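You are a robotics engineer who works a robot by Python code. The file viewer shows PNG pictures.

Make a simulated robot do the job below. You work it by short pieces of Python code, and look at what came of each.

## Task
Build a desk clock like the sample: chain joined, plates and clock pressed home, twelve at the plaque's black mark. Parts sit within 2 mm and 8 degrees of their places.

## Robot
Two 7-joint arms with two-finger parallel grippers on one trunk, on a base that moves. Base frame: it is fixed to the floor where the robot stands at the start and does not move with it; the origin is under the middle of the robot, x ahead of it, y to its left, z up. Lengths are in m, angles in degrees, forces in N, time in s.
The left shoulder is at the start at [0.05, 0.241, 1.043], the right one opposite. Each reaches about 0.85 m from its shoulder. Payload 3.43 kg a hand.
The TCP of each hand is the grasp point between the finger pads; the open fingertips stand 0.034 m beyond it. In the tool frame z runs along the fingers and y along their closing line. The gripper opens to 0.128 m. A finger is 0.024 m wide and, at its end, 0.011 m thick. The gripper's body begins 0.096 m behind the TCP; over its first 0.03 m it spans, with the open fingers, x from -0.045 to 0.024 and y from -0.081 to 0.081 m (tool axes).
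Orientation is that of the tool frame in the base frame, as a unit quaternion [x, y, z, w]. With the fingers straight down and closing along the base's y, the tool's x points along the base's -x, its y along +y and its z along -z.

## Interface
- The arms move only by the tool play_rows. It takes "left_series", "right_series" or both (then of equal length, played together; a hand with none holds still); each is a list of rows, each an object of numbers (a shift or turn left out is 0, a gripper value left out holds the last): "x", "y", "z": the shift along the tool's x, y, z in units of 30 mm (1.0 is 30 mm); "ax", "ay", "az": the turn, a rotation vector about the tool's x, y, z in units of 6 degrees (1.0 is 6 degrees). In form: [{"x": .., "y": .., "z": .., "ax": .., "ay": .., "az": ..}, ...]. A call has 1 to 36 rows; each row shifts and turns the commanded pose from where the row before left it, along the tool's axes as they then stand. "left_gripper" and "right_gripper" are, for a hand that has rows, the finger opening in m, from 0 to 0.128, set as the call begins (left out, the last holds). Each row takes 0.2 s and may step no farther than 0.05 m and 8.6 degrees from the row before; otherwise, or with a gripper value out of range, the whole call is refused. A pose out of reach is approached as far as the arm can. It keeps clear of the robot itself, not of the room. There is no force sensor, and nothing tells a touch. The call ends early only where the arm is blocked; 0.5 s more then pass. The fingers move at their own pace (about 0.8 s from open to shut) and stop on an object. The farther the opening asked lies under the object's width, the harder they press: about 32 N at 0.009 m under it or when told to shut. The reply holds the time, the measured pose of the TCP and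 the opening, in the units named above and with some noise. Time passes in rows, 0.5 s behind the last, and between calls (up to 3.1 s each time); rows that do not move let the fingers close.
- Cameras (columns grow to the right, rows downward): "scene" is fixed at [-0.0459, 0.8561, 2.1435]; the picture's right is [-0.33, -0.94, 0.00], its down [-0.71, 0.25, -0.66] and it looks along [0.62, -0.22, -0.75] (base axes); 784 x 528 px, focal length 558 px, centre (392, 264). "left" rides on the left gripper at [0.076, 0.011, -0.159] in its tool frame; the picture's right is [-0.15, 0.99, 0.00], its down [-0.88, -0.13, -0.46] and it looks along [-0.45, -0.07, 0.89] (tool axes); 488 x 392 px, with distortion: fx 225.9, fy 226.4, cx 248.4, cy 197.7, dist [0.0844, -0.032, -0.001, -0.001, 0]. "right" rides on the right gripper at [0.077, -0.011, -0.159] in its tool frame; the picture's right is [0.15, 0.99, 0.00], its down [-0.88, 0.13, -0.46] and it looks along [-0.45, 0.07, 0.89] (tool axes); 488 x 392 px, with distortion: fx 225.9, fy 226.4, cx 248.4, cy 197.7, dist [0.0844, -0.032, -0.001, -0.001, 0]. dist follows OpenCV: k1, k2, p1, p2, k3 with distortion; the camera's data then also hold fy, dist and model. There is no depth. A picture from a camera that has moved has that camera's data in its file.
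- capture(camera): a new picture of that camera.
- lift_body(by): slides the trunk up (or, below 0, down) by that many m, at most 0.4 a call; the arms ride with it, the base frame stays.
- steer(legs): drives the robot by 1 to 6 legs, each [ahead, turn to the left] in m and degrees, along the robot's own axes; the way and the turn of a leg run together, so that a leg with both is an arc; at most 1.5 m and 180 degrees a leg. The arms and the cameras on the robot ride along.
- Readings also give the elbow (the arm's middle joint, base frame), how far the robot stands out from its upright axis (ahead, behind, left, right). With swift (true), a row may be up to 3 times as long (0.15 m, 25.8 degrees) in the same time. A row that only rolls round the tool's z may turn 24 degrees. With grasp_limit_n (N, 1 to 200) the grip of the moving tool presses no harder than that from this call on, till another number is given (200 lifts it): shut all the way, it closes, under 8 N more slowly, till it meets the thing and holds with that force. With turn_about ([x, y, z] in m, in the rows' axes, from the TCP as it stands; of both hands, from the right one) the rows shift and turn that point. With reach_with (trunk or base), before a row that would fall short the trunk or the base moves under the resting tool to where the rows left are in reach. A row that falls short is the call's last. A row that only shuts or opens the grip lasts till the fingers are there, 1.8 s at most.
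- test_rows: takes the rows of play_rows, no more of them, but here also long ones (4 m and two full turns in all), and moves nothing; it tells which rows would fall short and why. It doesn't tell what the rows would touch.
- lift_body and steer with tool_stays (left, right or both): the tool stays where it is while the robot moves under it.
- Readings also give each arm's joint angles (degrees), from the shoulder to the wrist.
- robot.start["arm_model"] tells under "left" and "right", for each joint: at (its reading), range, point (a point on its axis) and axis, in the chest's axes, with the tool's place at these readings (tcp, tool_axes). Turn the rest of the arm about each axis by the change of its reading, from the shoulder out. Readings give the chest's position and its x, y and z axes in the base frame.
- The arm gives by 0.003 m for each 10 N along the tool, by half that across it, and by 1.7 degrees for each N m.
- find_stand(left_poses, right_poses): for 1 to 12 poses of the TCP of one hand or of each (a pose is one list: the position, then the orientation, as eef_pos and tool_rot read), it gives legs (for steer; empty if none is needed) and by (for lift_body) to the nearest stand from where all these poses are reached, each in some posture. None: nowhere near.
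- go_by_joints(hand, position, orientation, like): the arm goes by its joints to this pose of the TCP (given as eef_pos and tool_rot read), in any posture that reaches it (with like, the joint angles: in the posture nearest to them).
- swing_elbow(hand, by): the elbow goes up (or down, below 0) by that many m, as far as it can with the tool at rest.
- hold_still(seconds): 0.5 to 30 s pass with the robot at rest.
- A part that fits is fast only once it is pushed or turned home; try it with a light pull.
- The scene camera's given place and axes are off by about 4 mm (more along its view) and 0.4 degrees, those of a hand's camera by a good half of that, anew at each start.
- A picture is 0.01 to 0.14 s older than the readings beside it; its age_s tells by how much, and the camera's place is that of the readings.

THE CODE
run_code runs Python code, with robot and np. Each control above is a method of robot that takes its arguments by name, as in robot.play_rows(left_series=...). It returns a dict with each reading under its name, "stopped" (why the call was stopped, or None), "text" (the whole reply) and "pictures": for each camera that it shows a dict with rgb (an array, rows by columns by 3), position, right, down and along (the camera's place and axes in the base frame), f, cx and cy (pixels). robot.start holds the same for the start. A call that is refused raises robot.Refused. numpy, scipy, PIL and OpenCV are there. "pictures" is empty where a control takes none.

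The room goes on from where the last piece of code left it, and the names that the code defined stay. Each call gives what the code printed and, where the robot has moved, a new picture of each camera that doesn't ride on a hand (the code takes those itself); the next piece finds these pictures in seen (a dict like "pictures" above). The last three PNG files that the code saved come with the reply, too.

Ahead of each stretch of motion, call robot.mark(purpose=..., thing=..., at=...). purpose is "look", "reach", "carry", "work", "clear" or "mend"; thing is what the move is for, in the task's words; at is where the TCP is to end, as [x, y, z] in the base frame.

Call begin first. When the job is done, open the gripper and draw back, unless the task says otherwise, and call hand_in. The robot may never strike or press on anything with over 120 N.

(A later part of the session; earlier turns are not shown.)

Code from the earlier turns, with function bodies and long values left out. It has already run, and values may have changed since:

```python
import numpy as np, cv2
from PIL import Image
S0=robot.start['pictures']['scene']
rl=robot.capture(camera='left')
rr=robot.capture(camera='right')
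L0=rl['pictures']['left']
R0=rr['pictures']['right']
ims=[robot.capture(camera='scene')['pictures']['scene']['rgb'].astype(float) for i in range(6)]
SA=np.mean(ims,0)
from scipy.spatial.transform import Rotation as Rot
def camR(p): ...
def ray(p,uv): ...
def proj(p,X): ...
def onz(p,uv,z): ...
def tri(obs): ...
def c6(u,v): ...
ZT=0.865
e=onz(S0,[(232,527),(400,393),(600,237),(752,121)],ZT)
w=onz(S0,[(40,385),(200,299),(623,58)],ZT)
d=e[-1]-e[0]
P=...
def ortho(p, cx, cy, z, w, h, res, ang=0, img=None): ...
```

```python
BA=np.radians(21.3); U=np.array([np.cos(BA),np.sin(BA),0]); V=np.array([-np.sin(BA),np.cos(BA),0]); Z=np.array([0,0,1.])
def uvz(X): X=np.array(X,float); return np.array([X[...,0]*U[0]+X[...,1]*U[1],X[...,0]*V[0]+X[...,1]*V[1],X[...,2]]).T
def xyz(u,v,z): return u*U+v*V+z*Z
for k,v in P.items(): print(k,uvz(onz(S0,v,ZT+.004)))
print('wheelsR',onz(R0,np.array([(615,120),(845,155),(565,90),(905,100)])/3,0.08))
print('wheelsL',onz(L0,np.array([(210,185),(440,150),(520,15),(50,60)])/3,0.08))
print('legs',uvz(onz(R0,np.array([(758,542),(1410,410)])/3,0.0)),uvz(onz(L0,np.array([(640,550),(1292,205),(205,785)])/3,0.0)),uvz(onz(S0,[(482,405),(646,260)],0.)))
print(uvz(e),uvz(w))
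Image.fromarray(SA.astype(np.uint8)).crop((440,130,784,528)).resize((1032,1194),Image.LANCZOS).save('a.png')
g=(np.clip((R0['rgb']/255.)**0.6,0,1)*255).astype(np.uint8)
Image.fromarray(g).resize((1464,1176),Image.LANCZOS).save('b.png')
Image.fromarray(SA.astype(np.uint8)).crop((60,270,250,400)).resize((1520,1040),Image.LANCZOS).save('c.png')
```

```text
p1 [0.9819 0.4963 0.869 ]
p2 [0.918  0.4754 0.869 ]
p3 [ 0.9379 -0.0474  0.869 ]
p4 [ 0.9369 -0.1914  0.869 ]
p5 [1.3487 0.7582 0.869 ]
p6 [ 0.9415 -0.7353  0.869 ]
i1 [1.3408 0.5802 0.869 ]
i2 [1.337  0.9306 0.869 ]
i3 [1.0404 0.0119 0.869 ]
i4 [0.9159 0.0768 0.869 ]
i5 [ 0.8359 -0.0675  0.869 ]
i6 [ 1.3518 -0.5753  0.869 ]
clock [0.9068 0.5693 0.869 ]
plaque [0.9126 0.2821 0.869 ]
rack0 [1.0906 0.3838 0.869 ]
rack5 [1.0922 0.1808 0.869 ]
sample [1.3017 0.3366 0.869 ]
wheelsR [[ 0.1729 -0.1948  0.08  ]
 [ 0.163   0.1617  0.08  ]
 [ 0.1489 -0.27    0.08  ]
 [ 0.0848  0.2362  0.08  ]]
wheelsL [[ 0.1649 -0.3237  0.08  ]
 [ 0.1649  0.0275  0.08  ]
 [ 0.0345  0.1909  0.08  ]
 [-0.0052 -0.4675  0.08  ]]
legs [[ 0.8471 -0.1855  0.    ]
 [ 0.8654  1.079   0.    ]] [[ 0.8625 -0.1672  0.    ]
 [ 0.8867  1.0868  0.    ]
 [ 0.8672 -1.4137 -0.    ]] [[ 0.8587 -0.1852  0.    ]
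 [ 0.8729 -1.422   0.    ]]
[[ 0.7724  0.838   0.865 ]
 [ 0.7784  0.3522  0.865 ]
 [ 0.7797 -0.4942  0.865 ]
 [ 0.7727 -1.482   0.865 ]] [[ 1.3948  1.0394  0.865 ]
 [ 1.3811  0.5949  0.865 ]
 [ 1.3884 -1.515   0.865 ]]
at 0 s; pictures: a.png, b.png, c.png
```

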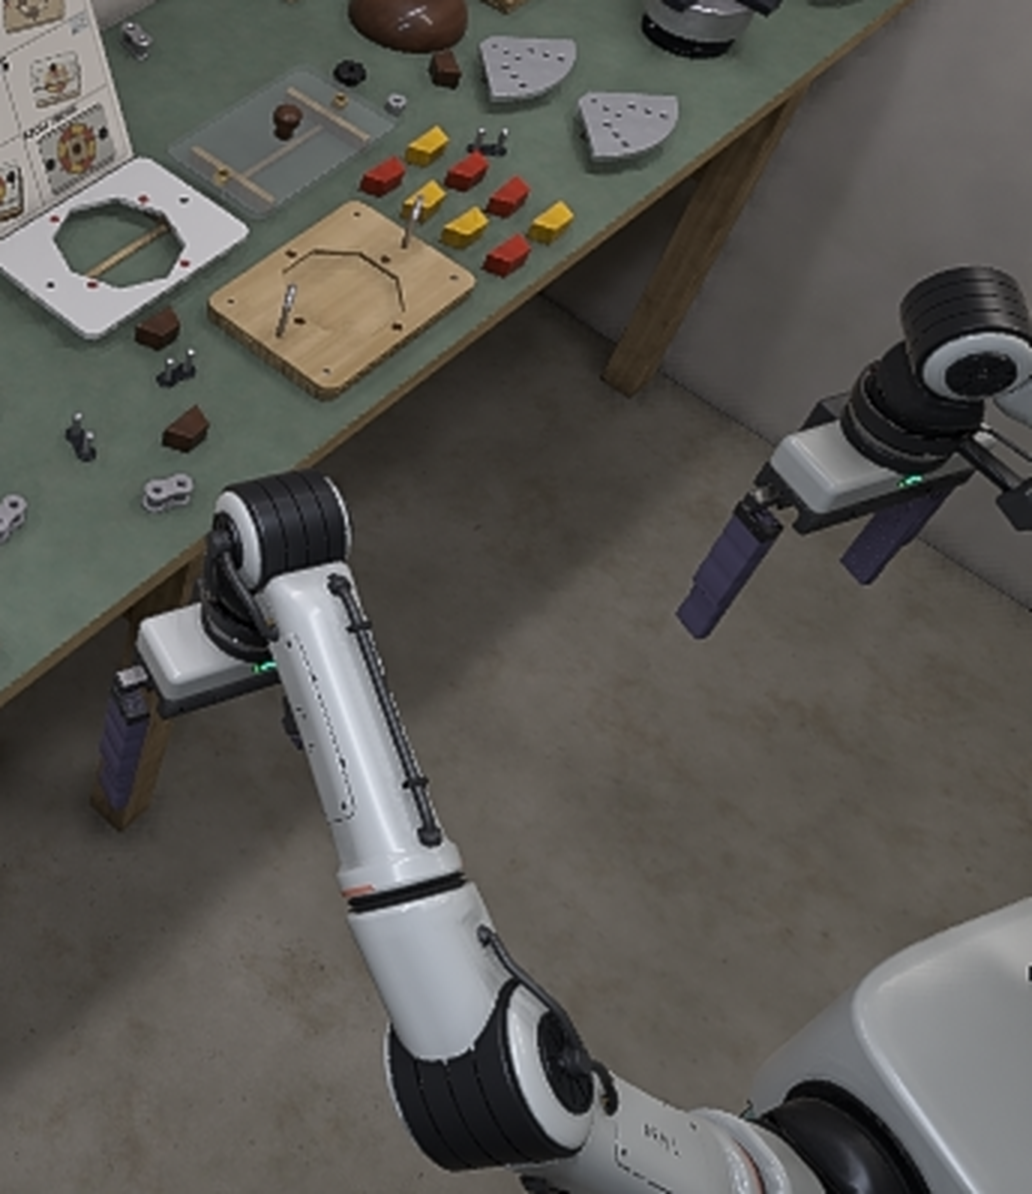

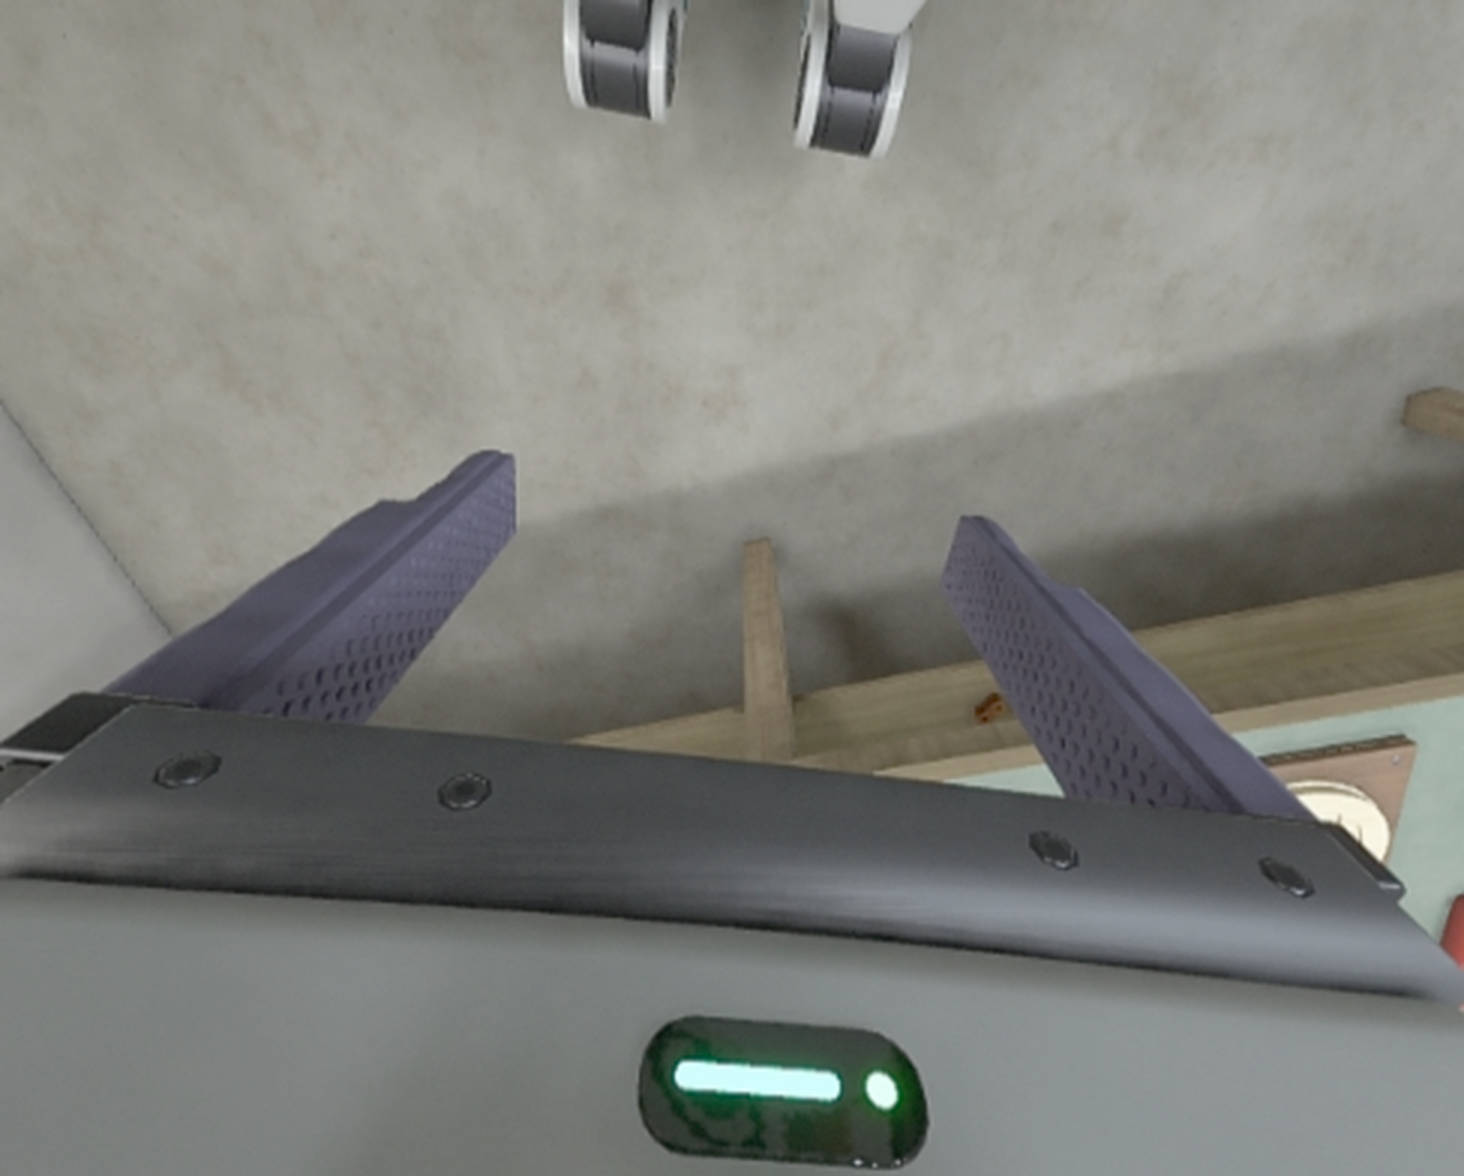

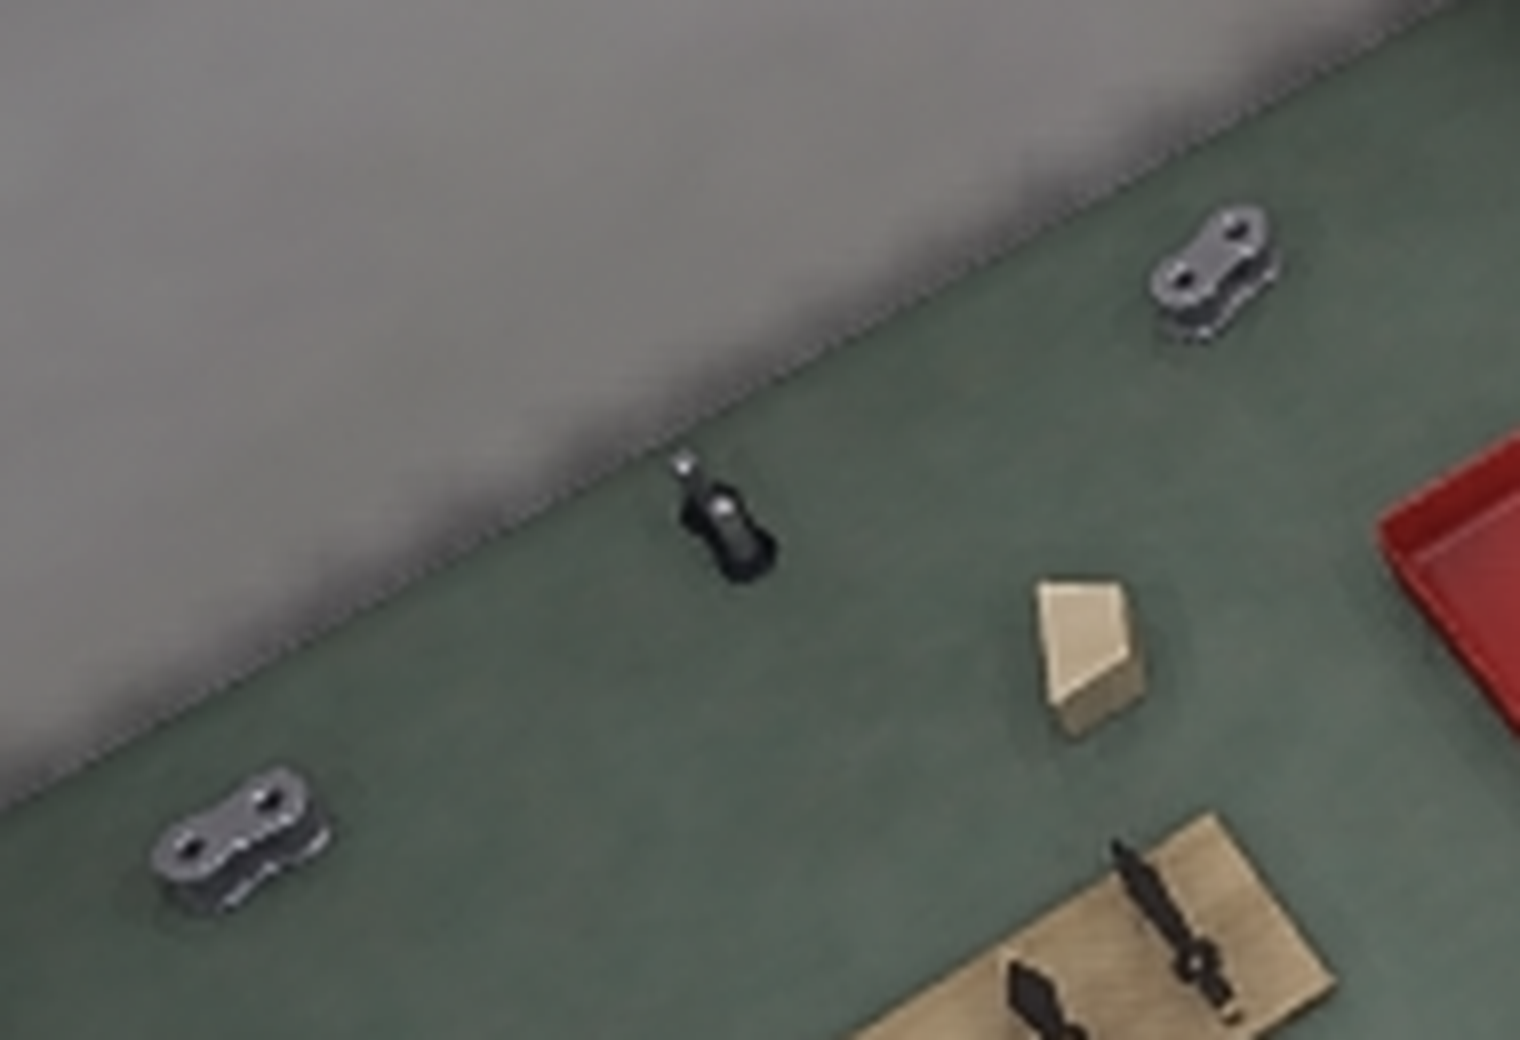

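```python
AM=robot.start['arm_model']
def fk(hand,q,full=False):
    m=AM[hand]; T=np.eye(4); pts=[]
    for i in range(7):
        a=np.array(m['axis'][i]);a/=np.linalg.norm(a); p=np.array(m['point'][i])
        pts.append(T[:3,:3]@p+T[:3,3])
        Ri=Rot.from_rotvec(a*np.radians(q[i]-m['at'][i])).as_matrix()
        Ti=np.eye(4);Ti[:3,:3]=Ri;Ti[:3,3]=p-Ri@p; T=T@Ti
    p=T[:3,:3]@np.array(m['tcp'])+T[:3,3]; R=T[:3,:3]@np.array(m['tool_axes']).T
    return (p,R,np.array(pts)) if full else (p,R)
for h in('left','right'):
    print(h,fk(h,[0,0,0,0,0,0,0],True))
    for e_ in (2,10,20,30,40,60):
        pts=fk(h,[0,0,0,e_,0,0,0],True)[2]; print(e_,np.linalg.norm(pts[5]-pts[1]))
for z in (1.0,0.87,0.75,0.5,0.3): print(z,onz(R0,[(244,0),(200,0),(300,0)],z)[:,:2].ravel())
for z in (1.05,1.1,1.15,1.2): print(z,onz(S0,[(727,457),(784,430),(692,488)],z)[:,:2].ravel())
Image.fromarray(R0['rgb']).crop((300,215,360,260)).resize((900,675),Image.LANCZOS).save('a.png')
```

```text
left (array([ 0.0498,  0.2412, -0.8459]), array([[-1.    , -0.0001, -0.0002],
       [-0.0001,  1.    , -0.0001],
       [ 0.0002, -0.0001, -1.    ]]), array([[ 0.05  ,  0.1768,  0.    ],
       [ 0.05  ,  0.2412,  0.    ],
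       [ 0.05  ,  0.2413, -0.093 ],
       [ 0.0699,  0.2413, -0.31  ],
       [ 0.0499,  0.2412, -0.406 ],
       [ 0.0499,  0.2412, -0.6099],
       [ 0.0498,  0.2412, -0.6649]]))
2 0.6105240223759802
10 0.61108181077847
20 0.6075946366042515
30 0.59948456097448
40 0.5868133585958047
60 0.5482076870121756
right (array([ 0.0502, -0.241 , -0.846 ]), array([[-1.    ,  0.0001,  0.0001],
       [ 0.0001,  1.    ,  0.    ],
       [-0.0001,  0.    , -1.    ]]), array([[ 0.05  , -0.1767,  0.    ],
       [ 0.05  , -0.2411,  0.    ],
       [ 0.05  , -0.2411, -0.093 ],
       [ 0.07  , -0.2411, -0.31  ],
       [ 0.05  , -0.2411, -0.406 ],
       [ 0.0501, -0.241 , -0.61  ],
       [ 0.0501, -0.241 , -0.665 ]]))
2 0.6106204867768122
10 0.6111762546222826
20 0.607685904805146
30 0.5995719541151765
40 0.5868962065690791
60 0.5482795761210578
1.0 [ 0.2151  0.0056  0.2232 -0.0464  0.2055  0.0721]
0.87 [ 0.1863 -0.0004  0.1973 -0.0713  0.1732  0.0901]
0.75 [ 0.1597 -0.0059  0.1733 -0.0942  0.1434  0.1067]
0.5 [ 0.1042 -0.0175  0.1235 -0.1419  0.0812  0.1413]
0.3 [ 0.0599 -0.0268  0.0837 -0.1801  0.0315  0.169 ]
1.05 [ 0.1557  0.0759  0.1634 -0.0757  0.1282  0.1826]
1.1 [ 0.1465  0.1115  0.1538 -0.0331  0.1202  0.2134]
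1.15 [0.1373 0.1472 0.1443 0.0095 0.1123 0.2442]
1.2 [0.1281 0.1829 0.1347 0.0521 0.1043 0.275 ]
at 0 s; pictures: a.png
```

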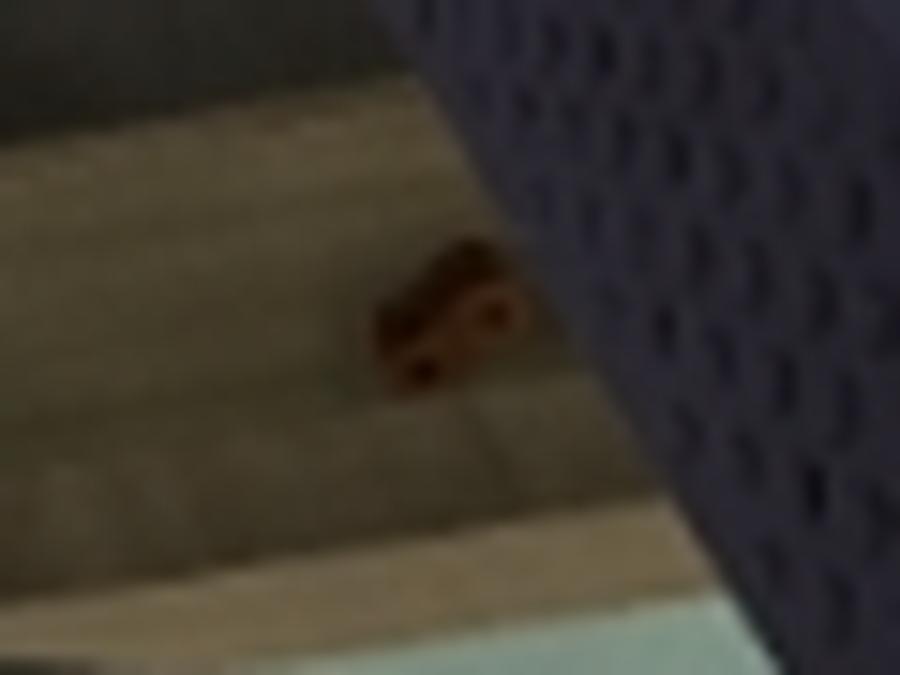

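```python
def line_uz(p,uv):
    v=uvz(ray(p,uv)); c=uvz(p['position']); return c,v
for name,l,r in [('shelf front',[(700,670),(900,580),(1300,383)],[(700,713),(900,675),(1300,600)]),('apron low',[(700,710),(900,618),(1300,430)],[(850,752),(950,735),(1300,675)]),('top edge',[(700,745),(900,655),(1300,470)],[(950,780),(1300,722),(1400,707)])]:
    cl,vl=line_uz(L0,np.array(l)/3);cr,vr=line_uz(R0,np.array(r)/3)
    sl=vl[:,0]/vl[:,2];sr=vr[:,0]/vr[:,2]
    a=sl.mean();b=sr.mean()
    z=(cr[0]-cl[0]+a*cl[2]-b*cr[2])/(a-b)
    print(name,sl,sr,'z',z,'u',cl[0]+a*(z-cl[2]))
def avgcap(cam,n=6):
    ps=[robot.capture(camera=cam)['pictures'][cam] for i in range(n)]
    p=dict(ps[-1]); p['rgb']=np.mean([q['rgb'].astype(np.float32) for q in ps],0)
    for k in('position','right','down','along'):
        p[k]=np.mean([q[k] for q in ps],0)
    p['sd']=np.std([q['position'] for q in ps],0)
    return p
La=avgcap('left');Ra=avgcap('right');print(La['sd'],Ra['sd'])
def show(img,name,box=None,s=3,gamma=1.):
    im=Image.fromarray((np.clip(np.array(img,float)/255,0,1)**gamma*255).astype(np.uint8))
    if box is not None: im=im.crop(tuple(int(b) for b in box))
    im.resize((int(im.width*s),int(im.height*s)),Image.BICUBIC).save(name)
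show(La['rgb'],'a.png',(130,30,488,290),4,.6);show(Ra['rgb'],'b.png',(170,100,488,300),4,.6)
```

```text
shelf front [-0.5396 -0.5516 -0.5443] [-0.7193 -0.7177 -0.7113] z 0.4079834049642712 u 0.9645211415067614
apron low [-0.6133 -0.617  -0.6127] [-0.8684 -0.8686 -0.8628] z 0.7302195212000104 u 0.8285325808612494
top edge [-0.6817 -0.6845 -0.6744] [-0.9758 -0.9667 -0.9681] z 0.8250027916813796 u 0.8018079301829832
[0. 0. 0.] [0. 0. 0.]
at 0 s; pictures: a.png, b.png
```

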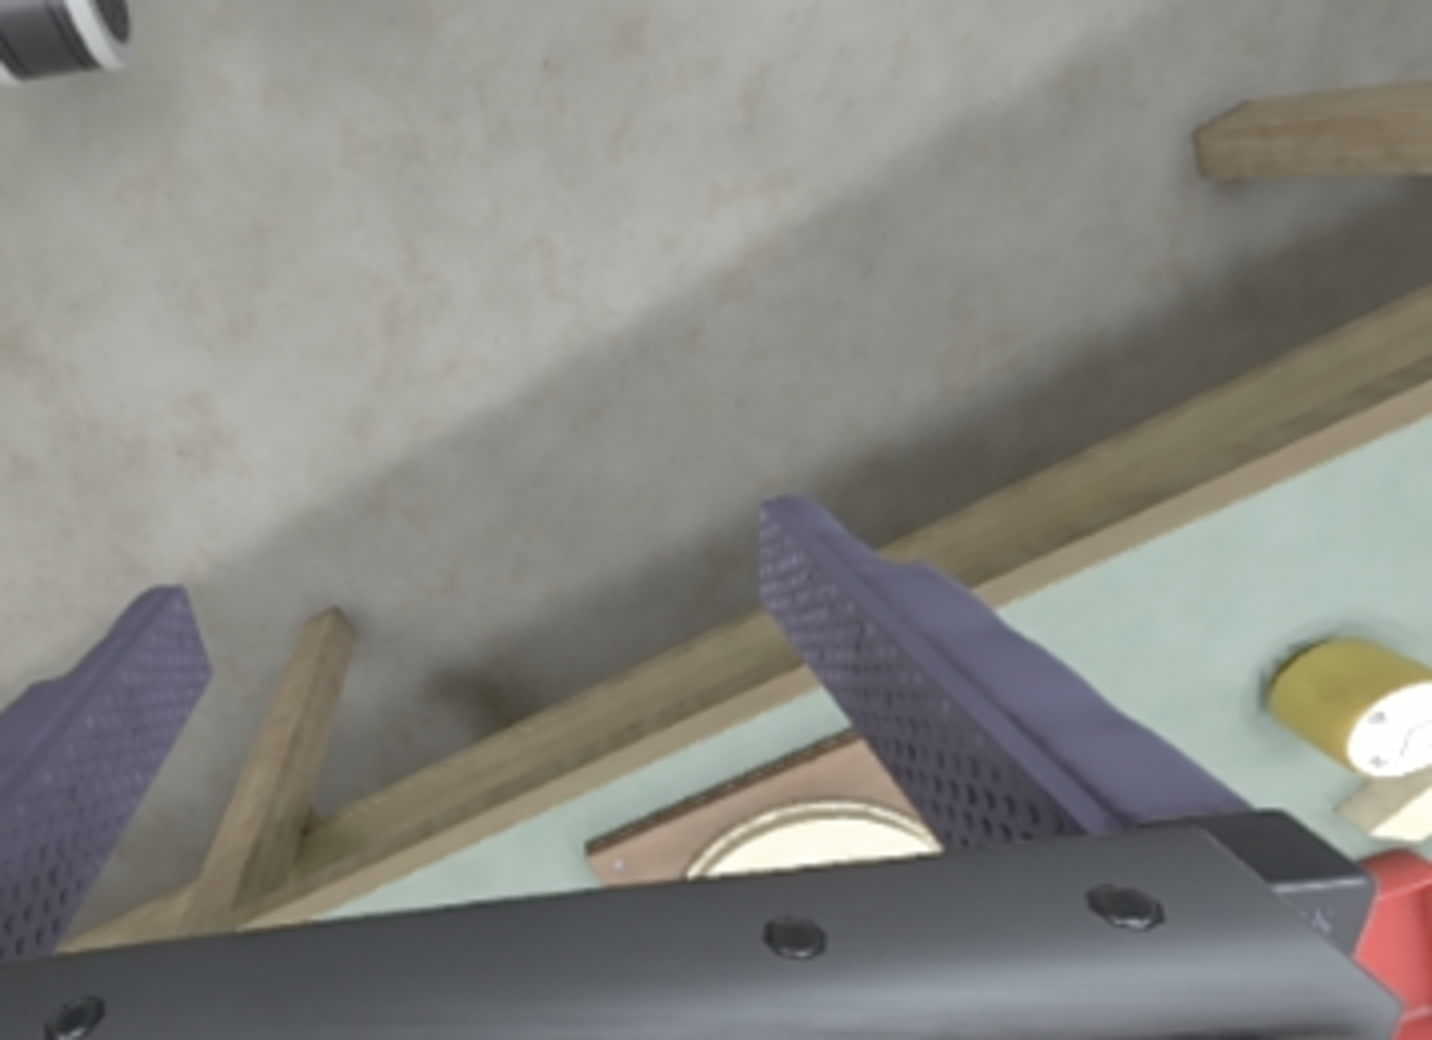

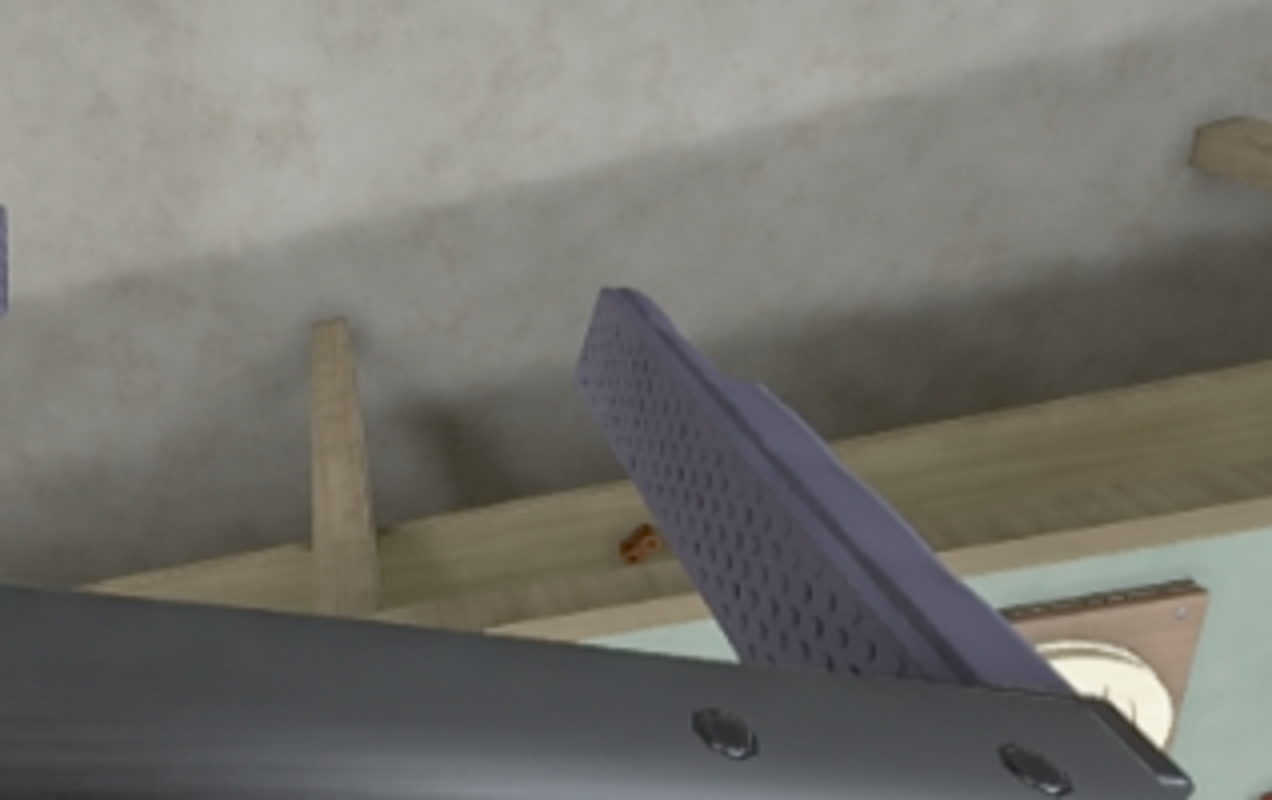

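```python
from scipy.optimize import least_squares
def sim_legs(s,legs):
    u,v,h=s
    for d,t in legs:
        a=np.radians(h);b=np.radians(h+t)
        if abs(t)<1e-6: u+=d*np.cos(a);v+=d*np.sin(a)
        else:
            r=d/np.radians(t); u+=r*(np.sin(b)-np.sin(a)); v+=-r*(np.cos(b)-np.cos(a))
        h+=t
    return np.array([u,v,h])
def base_uv(r):
    x,y,h=r['robot x, y, heading']; a=uvz([x,y,0]); return np.array([a[0],a[1],h-21.3])
ST=robot.start
s0=base_uv(ST); goal=np.array([0.43,0.685,-35.])
f=lambda x:(sim_legs(s0,[[0.2,x[0]],[x[1],0],[0.25,goal[2]-s0[2]-x[0]]])-goal)[:2]
x=least_squares(f,[90,0.4]).x
legs=[[0.2,float(x[0])],[float(x[1]),0],[0.25,float(goal[2]-s0[2]-x[0])]];print(legs)
robot.mark(purpose='reach',thing='pin link',at=list(map(float,xyz(0.982,0.496,0.95))))
r=robot.lift_body(by=0.14);print(r['text'])
r=robot.steer(legs=legs);print(r['text']);ST=r
print(base_uv(r))
La=avgcap('left');Ra=avgcap('right')
show(La['rgb'],'a.png',None,2.5);show(Ra['rgb'],'b.png',None,2.5)
```

```text
[[0.2, 101.95157138630789], [0.5237969842900682, 0], [0.25, -115.55157138630788]]
t: 2.3
left_eef_pos: [0.4087, 0.4456, 1.2838]
left_tool_rot: [-0.001, 1.0, 0.0, 0.0]
left_grip_width: 0.1278
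left_joint angles: [-17.3, 136.1, 31.6, 65.8, 129.3, -111.5, 3.8]
left_elbow: [0.1375, 0.4492, 1.3991]
right_eef_pos: [0.3717, 0.0328, 1.3402]
right_tool_rot: [0.0, 1.0, 0.0, 0.0]
right_grip_width: 0.1281
right_joint angles: [146.2, -6.2, -102.4, 46.1, 144.7, -115.1, 58.8]
right_elbow: [0.2229, -0.1876, 1.4333]
trunk travel left (down, up): [-0.354, 0.047]
robot x, y, heading: [-0.0015, 0.0004, -0.1]
stands out: [0.455, 0.28, 0.527, 0.297]
chest position: [0.0013, -0.0014, 1.1822]
chest axes: [[1.0, 0.0, -0.0002], [0.0, 1.0, -0.0001], [0.0002, 0.0001, 1.0]]
t: 14.6
left_eef_pos: [0.647, 1.131, 1.2848]
left_tool_rot: [0.117, 0.993, 0.0, 0.0]
left_grip_width: 0.1278
left_joint angles: [-17.3, 136.2, 31.7, 65.8, 129.3, -111.6, 3.8]
left_elbow: [0.3816, 1.1982, 1.3984]
right_eef_pos: [0.5126, 0.738, 1.3404]
right_tool_rot: [0.117, 0.993, 0.0, 0.0]
right_grip_width: 0.1281
right_joint angles: [146.1, -6.4, -102.2, 45.7, 144.5, -115.3, 58.7]
right_elbow: [0.3189, 0.5591, 1.4326]
trunk travel left (down, up): [-0.354, 0.048]
robot x, y, heading: [0.145, 0.7945, -13.7]
stands out: [0.455, 0.28, 0.527, 0.297]
chest position: [0.1446, 0.7932, 1.1832]
chest axes: [[0.9724, -0.2331, 0.0001], [0.2331, 0.9724, -0.0002], [-0.0001, 0.0002, 1.0]]
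cut short: leg 1, 3
[  0.4237   0.6876 -35.    ]
at 15 s; pictures: scene, a.png, b.png
```

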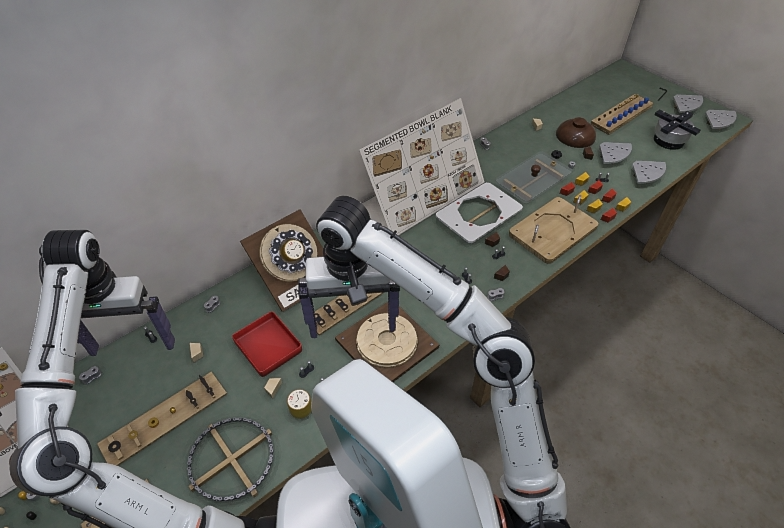

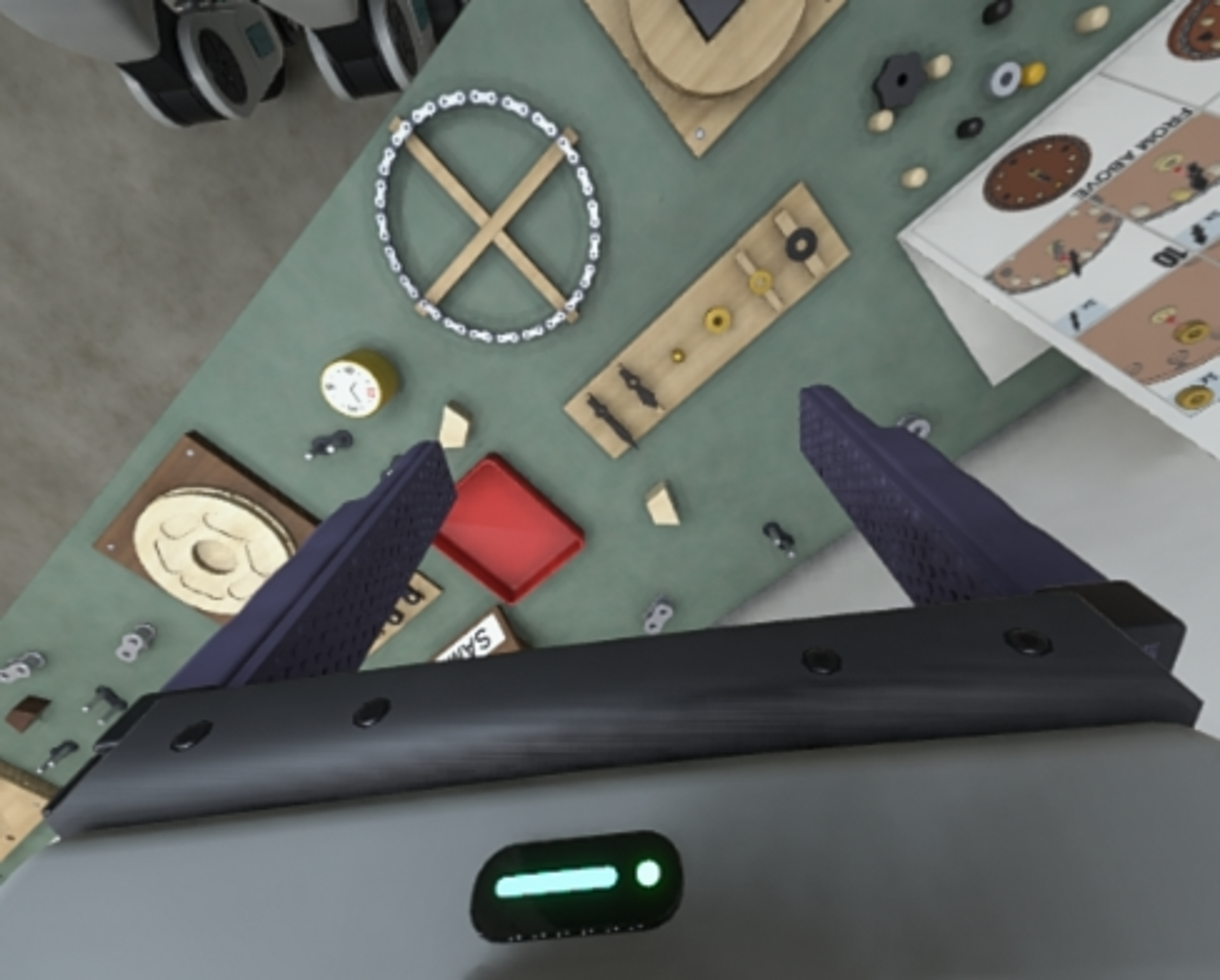

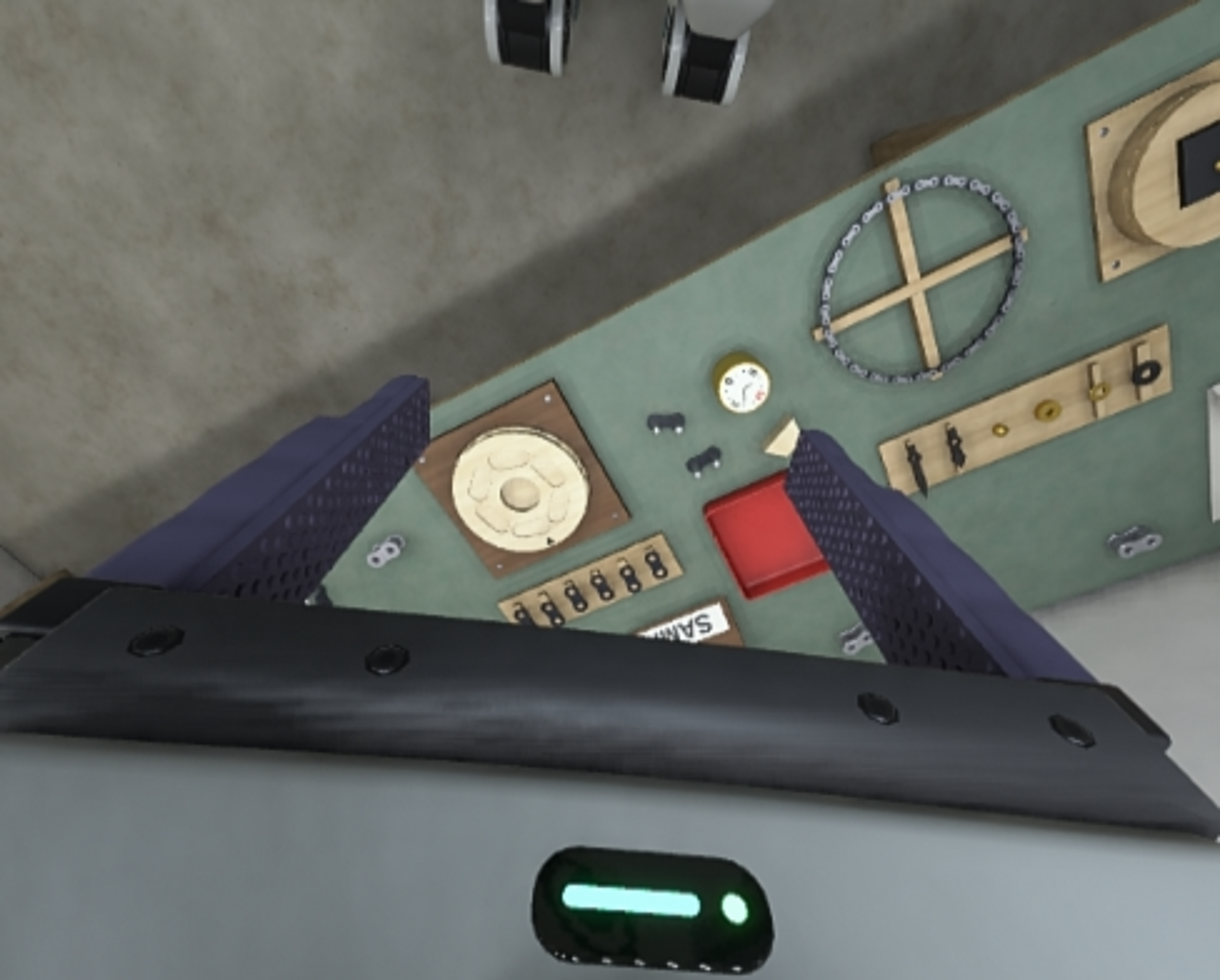

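```python
LOG=[]
def logpic(p,hand,r,tag):
    p=dict(p); p['hand']=hand; p['tcp']=np.array(r[hand+'_eef_pos']); p['quat']=np.array(r[hand+'_tool_rot']); p['grip']=r[hand+'_grip_width']; p['q']=np.array(r[hand+'_joint angles']); p['tag']=tag
    LOG.append(p); return p
L1=logpic(La,'left',ST,'pre');R1=logpic(Ra,'right',ST,'pre')
k=2.5
def h(u,v): return np.array([u,v])/k-.5
for n,a,b,c in [('screwFL',(190,453),(548,398),c6(917,1085)),('screwFR',(111,547),(422,460),c6(1210,866)),('clock',(351,388),(743,387),c6(411,1197)),('rackcorner',(801,182),(1167,325),None),('hole',(213,555),(519,493),c6(941,825))]:
    X,e_=tri([(L1,h(*a)),(R1,h(*b))]);print(n,uvz(X),e_)
    if c is not None:
        X,e_=tri([(L1,h(*a)),(R1,h(*b)),(S0,c)]);print('  ',uvz(X),e_)
print(uvz(onz(R1,[h(600,325),h(800,212),h(1100,55)],0.865)))
print(uvz(onz(L1,[h(100,487),h(300,222),h(440,40)],0.865)))
print(uvz(onz(L1,[h(720,622),h(800,560),h(1000,430)],0.865)),uvz(onz(R1,[h(1040,608),h(1200,555)],0.865)))
print(ST['left_eef_pos'],ST['left_tool_rot'],L1['position'],L1['right'])
show(R1['rgb'],'a.png',(150,130,330,260),8);show(L1['rgb'],'b.png',(230,150,400,270),8)
```

```text
screwFL [0.819  0.3685 0.8643] [np.float64(0.7268852284914952), np.float64(0.6965616439689206)]
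   [0.8221 0.3716 0.8754] [np.float64(1.608986395499837), np.float64(2.5728777263425964), np.float64(3.399106287035491)]
screwFR [0.8188 0.1932 0.8627] [np.float64(0.25355048381781153), np.float64(0.271112650644055)]
   [0.822  0.1999 0.8744] [np.float64(1.6602523746644942), np.float64(2.1921149361355012), np.float64(3.1133927518773405)]
clock [0.8945 0.5724 0.9007] [np.float64(0.9915988231898516), np.float64(0.907451150306982)]
   [0.8972 0.5728 0.9129] [np.float64(1.766889688887842), np.float64(3.260445178244575), np.float64(4.2222416123079345)]
rackcorner [1.0561 1.001  0.8492] [np.float64(2.159987644565241), np.float64(1.8507185350599848)]
hole [0.9033 0.2813 0.8788] [np.float64(0.23744300206374436), np.float64(0.2519072225486482)]
   [0.9062 0.2856 0.8903] [np.float64(1.9111078501653642), np.float64(2.4131986082707275), np.float64(4.020872631415437)]
[[0.7717 0.4613 0.865 ]
 [0.766  0.6868 0.865 ]
 [0.7694 0.9536 0.865 ]]
[[0.7768 0.2614 0.865 ]
 [0.776  0.6471 0.865 ]
 [0.7814 0.8408 0.865 ]]
[[1.3939 0.6359 0.865 ]
 [1.3854 0.7664 0.865 ]
 [1.3912 1.0138 0.865 ]] [[1.3734 0.8216 0.865 ]
 [1.3713 1.0102 0.865 ]]
[0.647, 1.131, 1.2848] [0.117, 0.993, 0.0, 0.0] [0.5752 1.1605 1.4438] [0.3732 0.9277 0.0004]
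at 15 s; pictures: a.png, b.png
```

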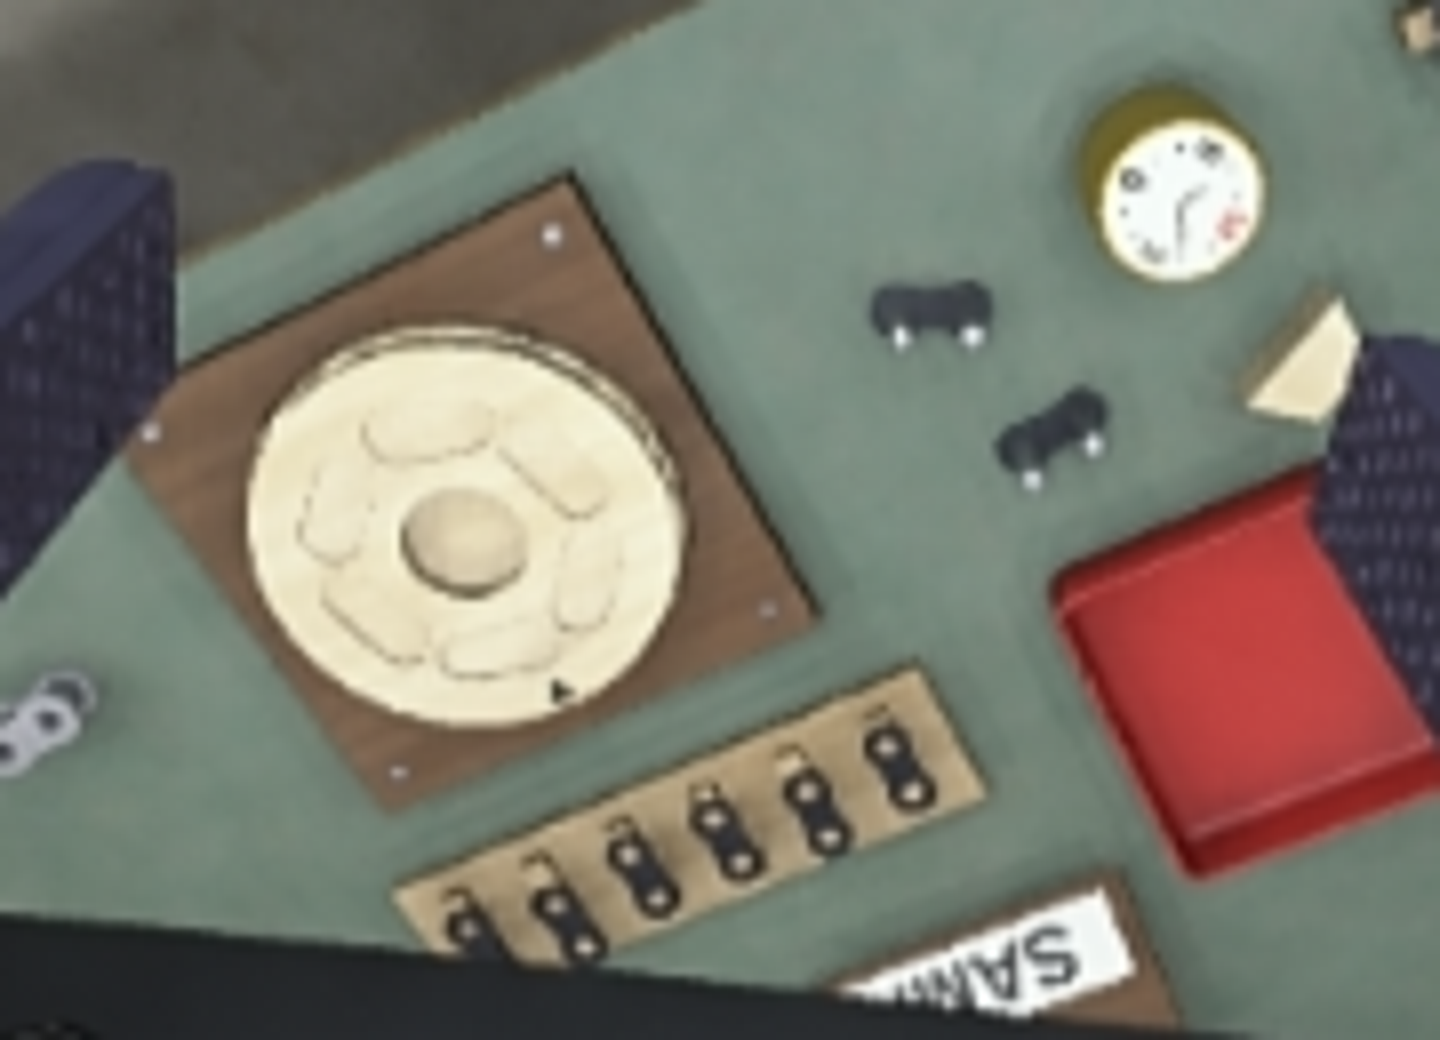

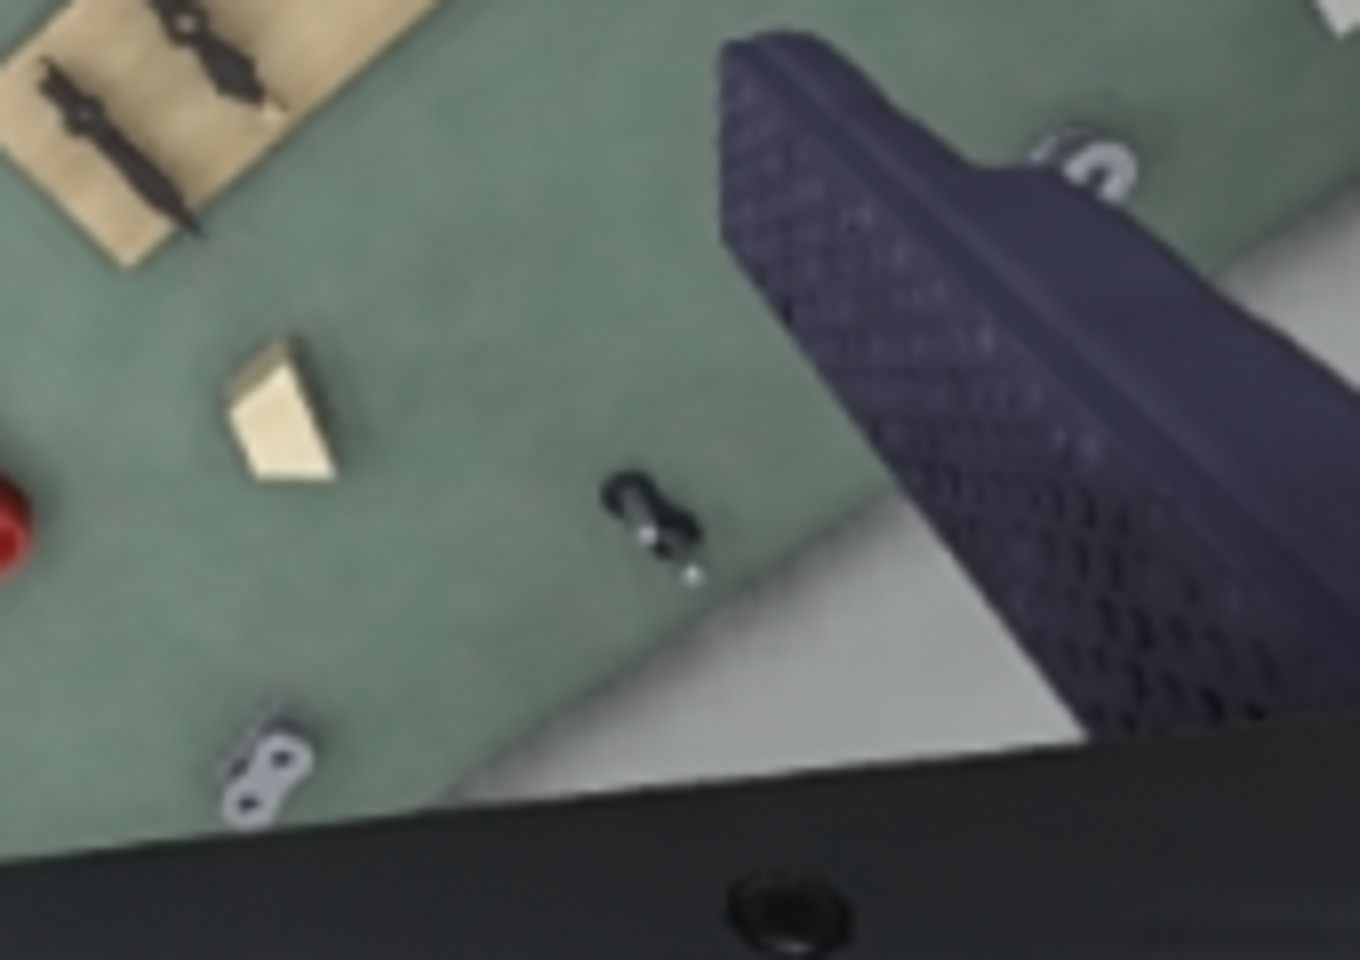

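```python
r=robot.steer(legs=[[0.15,0]]);print(r['text']);ST=r
print(base_uv(r))
L2=logpic(avgcap('left'),'left',ST,'L');R2=logpic(avgcap('right'),'right',ST,'L')
show(L2['rgb'],'a.png',None,2.5);show(R2['rgb'],'b.png',None,2.5)
```

```text
t: 16.2
left_eef_pos: [0.7935, 1.0967, 1.2843]
left_tool_rot: [0.117, 0.993, 0.0, 0.0]
left_grip_width: 0.1278
left_joint angles: [-17.3, 136.2, 31.7, 65.8, 129.3, -111.6, 3.8]
left_elbow: [0.525, 1.1639, 1.398]
right_eef_pos: [0.6593, 0.7029, 1.3405]
right_tool_rot: [0.117, 0.993, 0.0, 0.0]
right_grip_width: 0.1281
right_joint angles: [146.1, -6.4, -102.2, 45.8, 144.5, -115.2, 58.7]
right_elbow: [0.462, 0.5214, 1.4328]
trunk travel left (down, up): [-0.353, 0.048]
robot x, y, heading: [0.2877, 0.7524, -13.4]
stands out: [0.455, 0.28, 0.527, 0.297]
chest position: [0.2896, 0.7586, 1.1835]
chest axes: [[0.9724, -0.2334, -0.0006], [0.2334, 0.9724, 0.0], [0.0006, -0.0001, 1.0]]
[  0.5414   0.5965 -34.7   ]
at 16 s; pictures: scene, a.png, b.png
```

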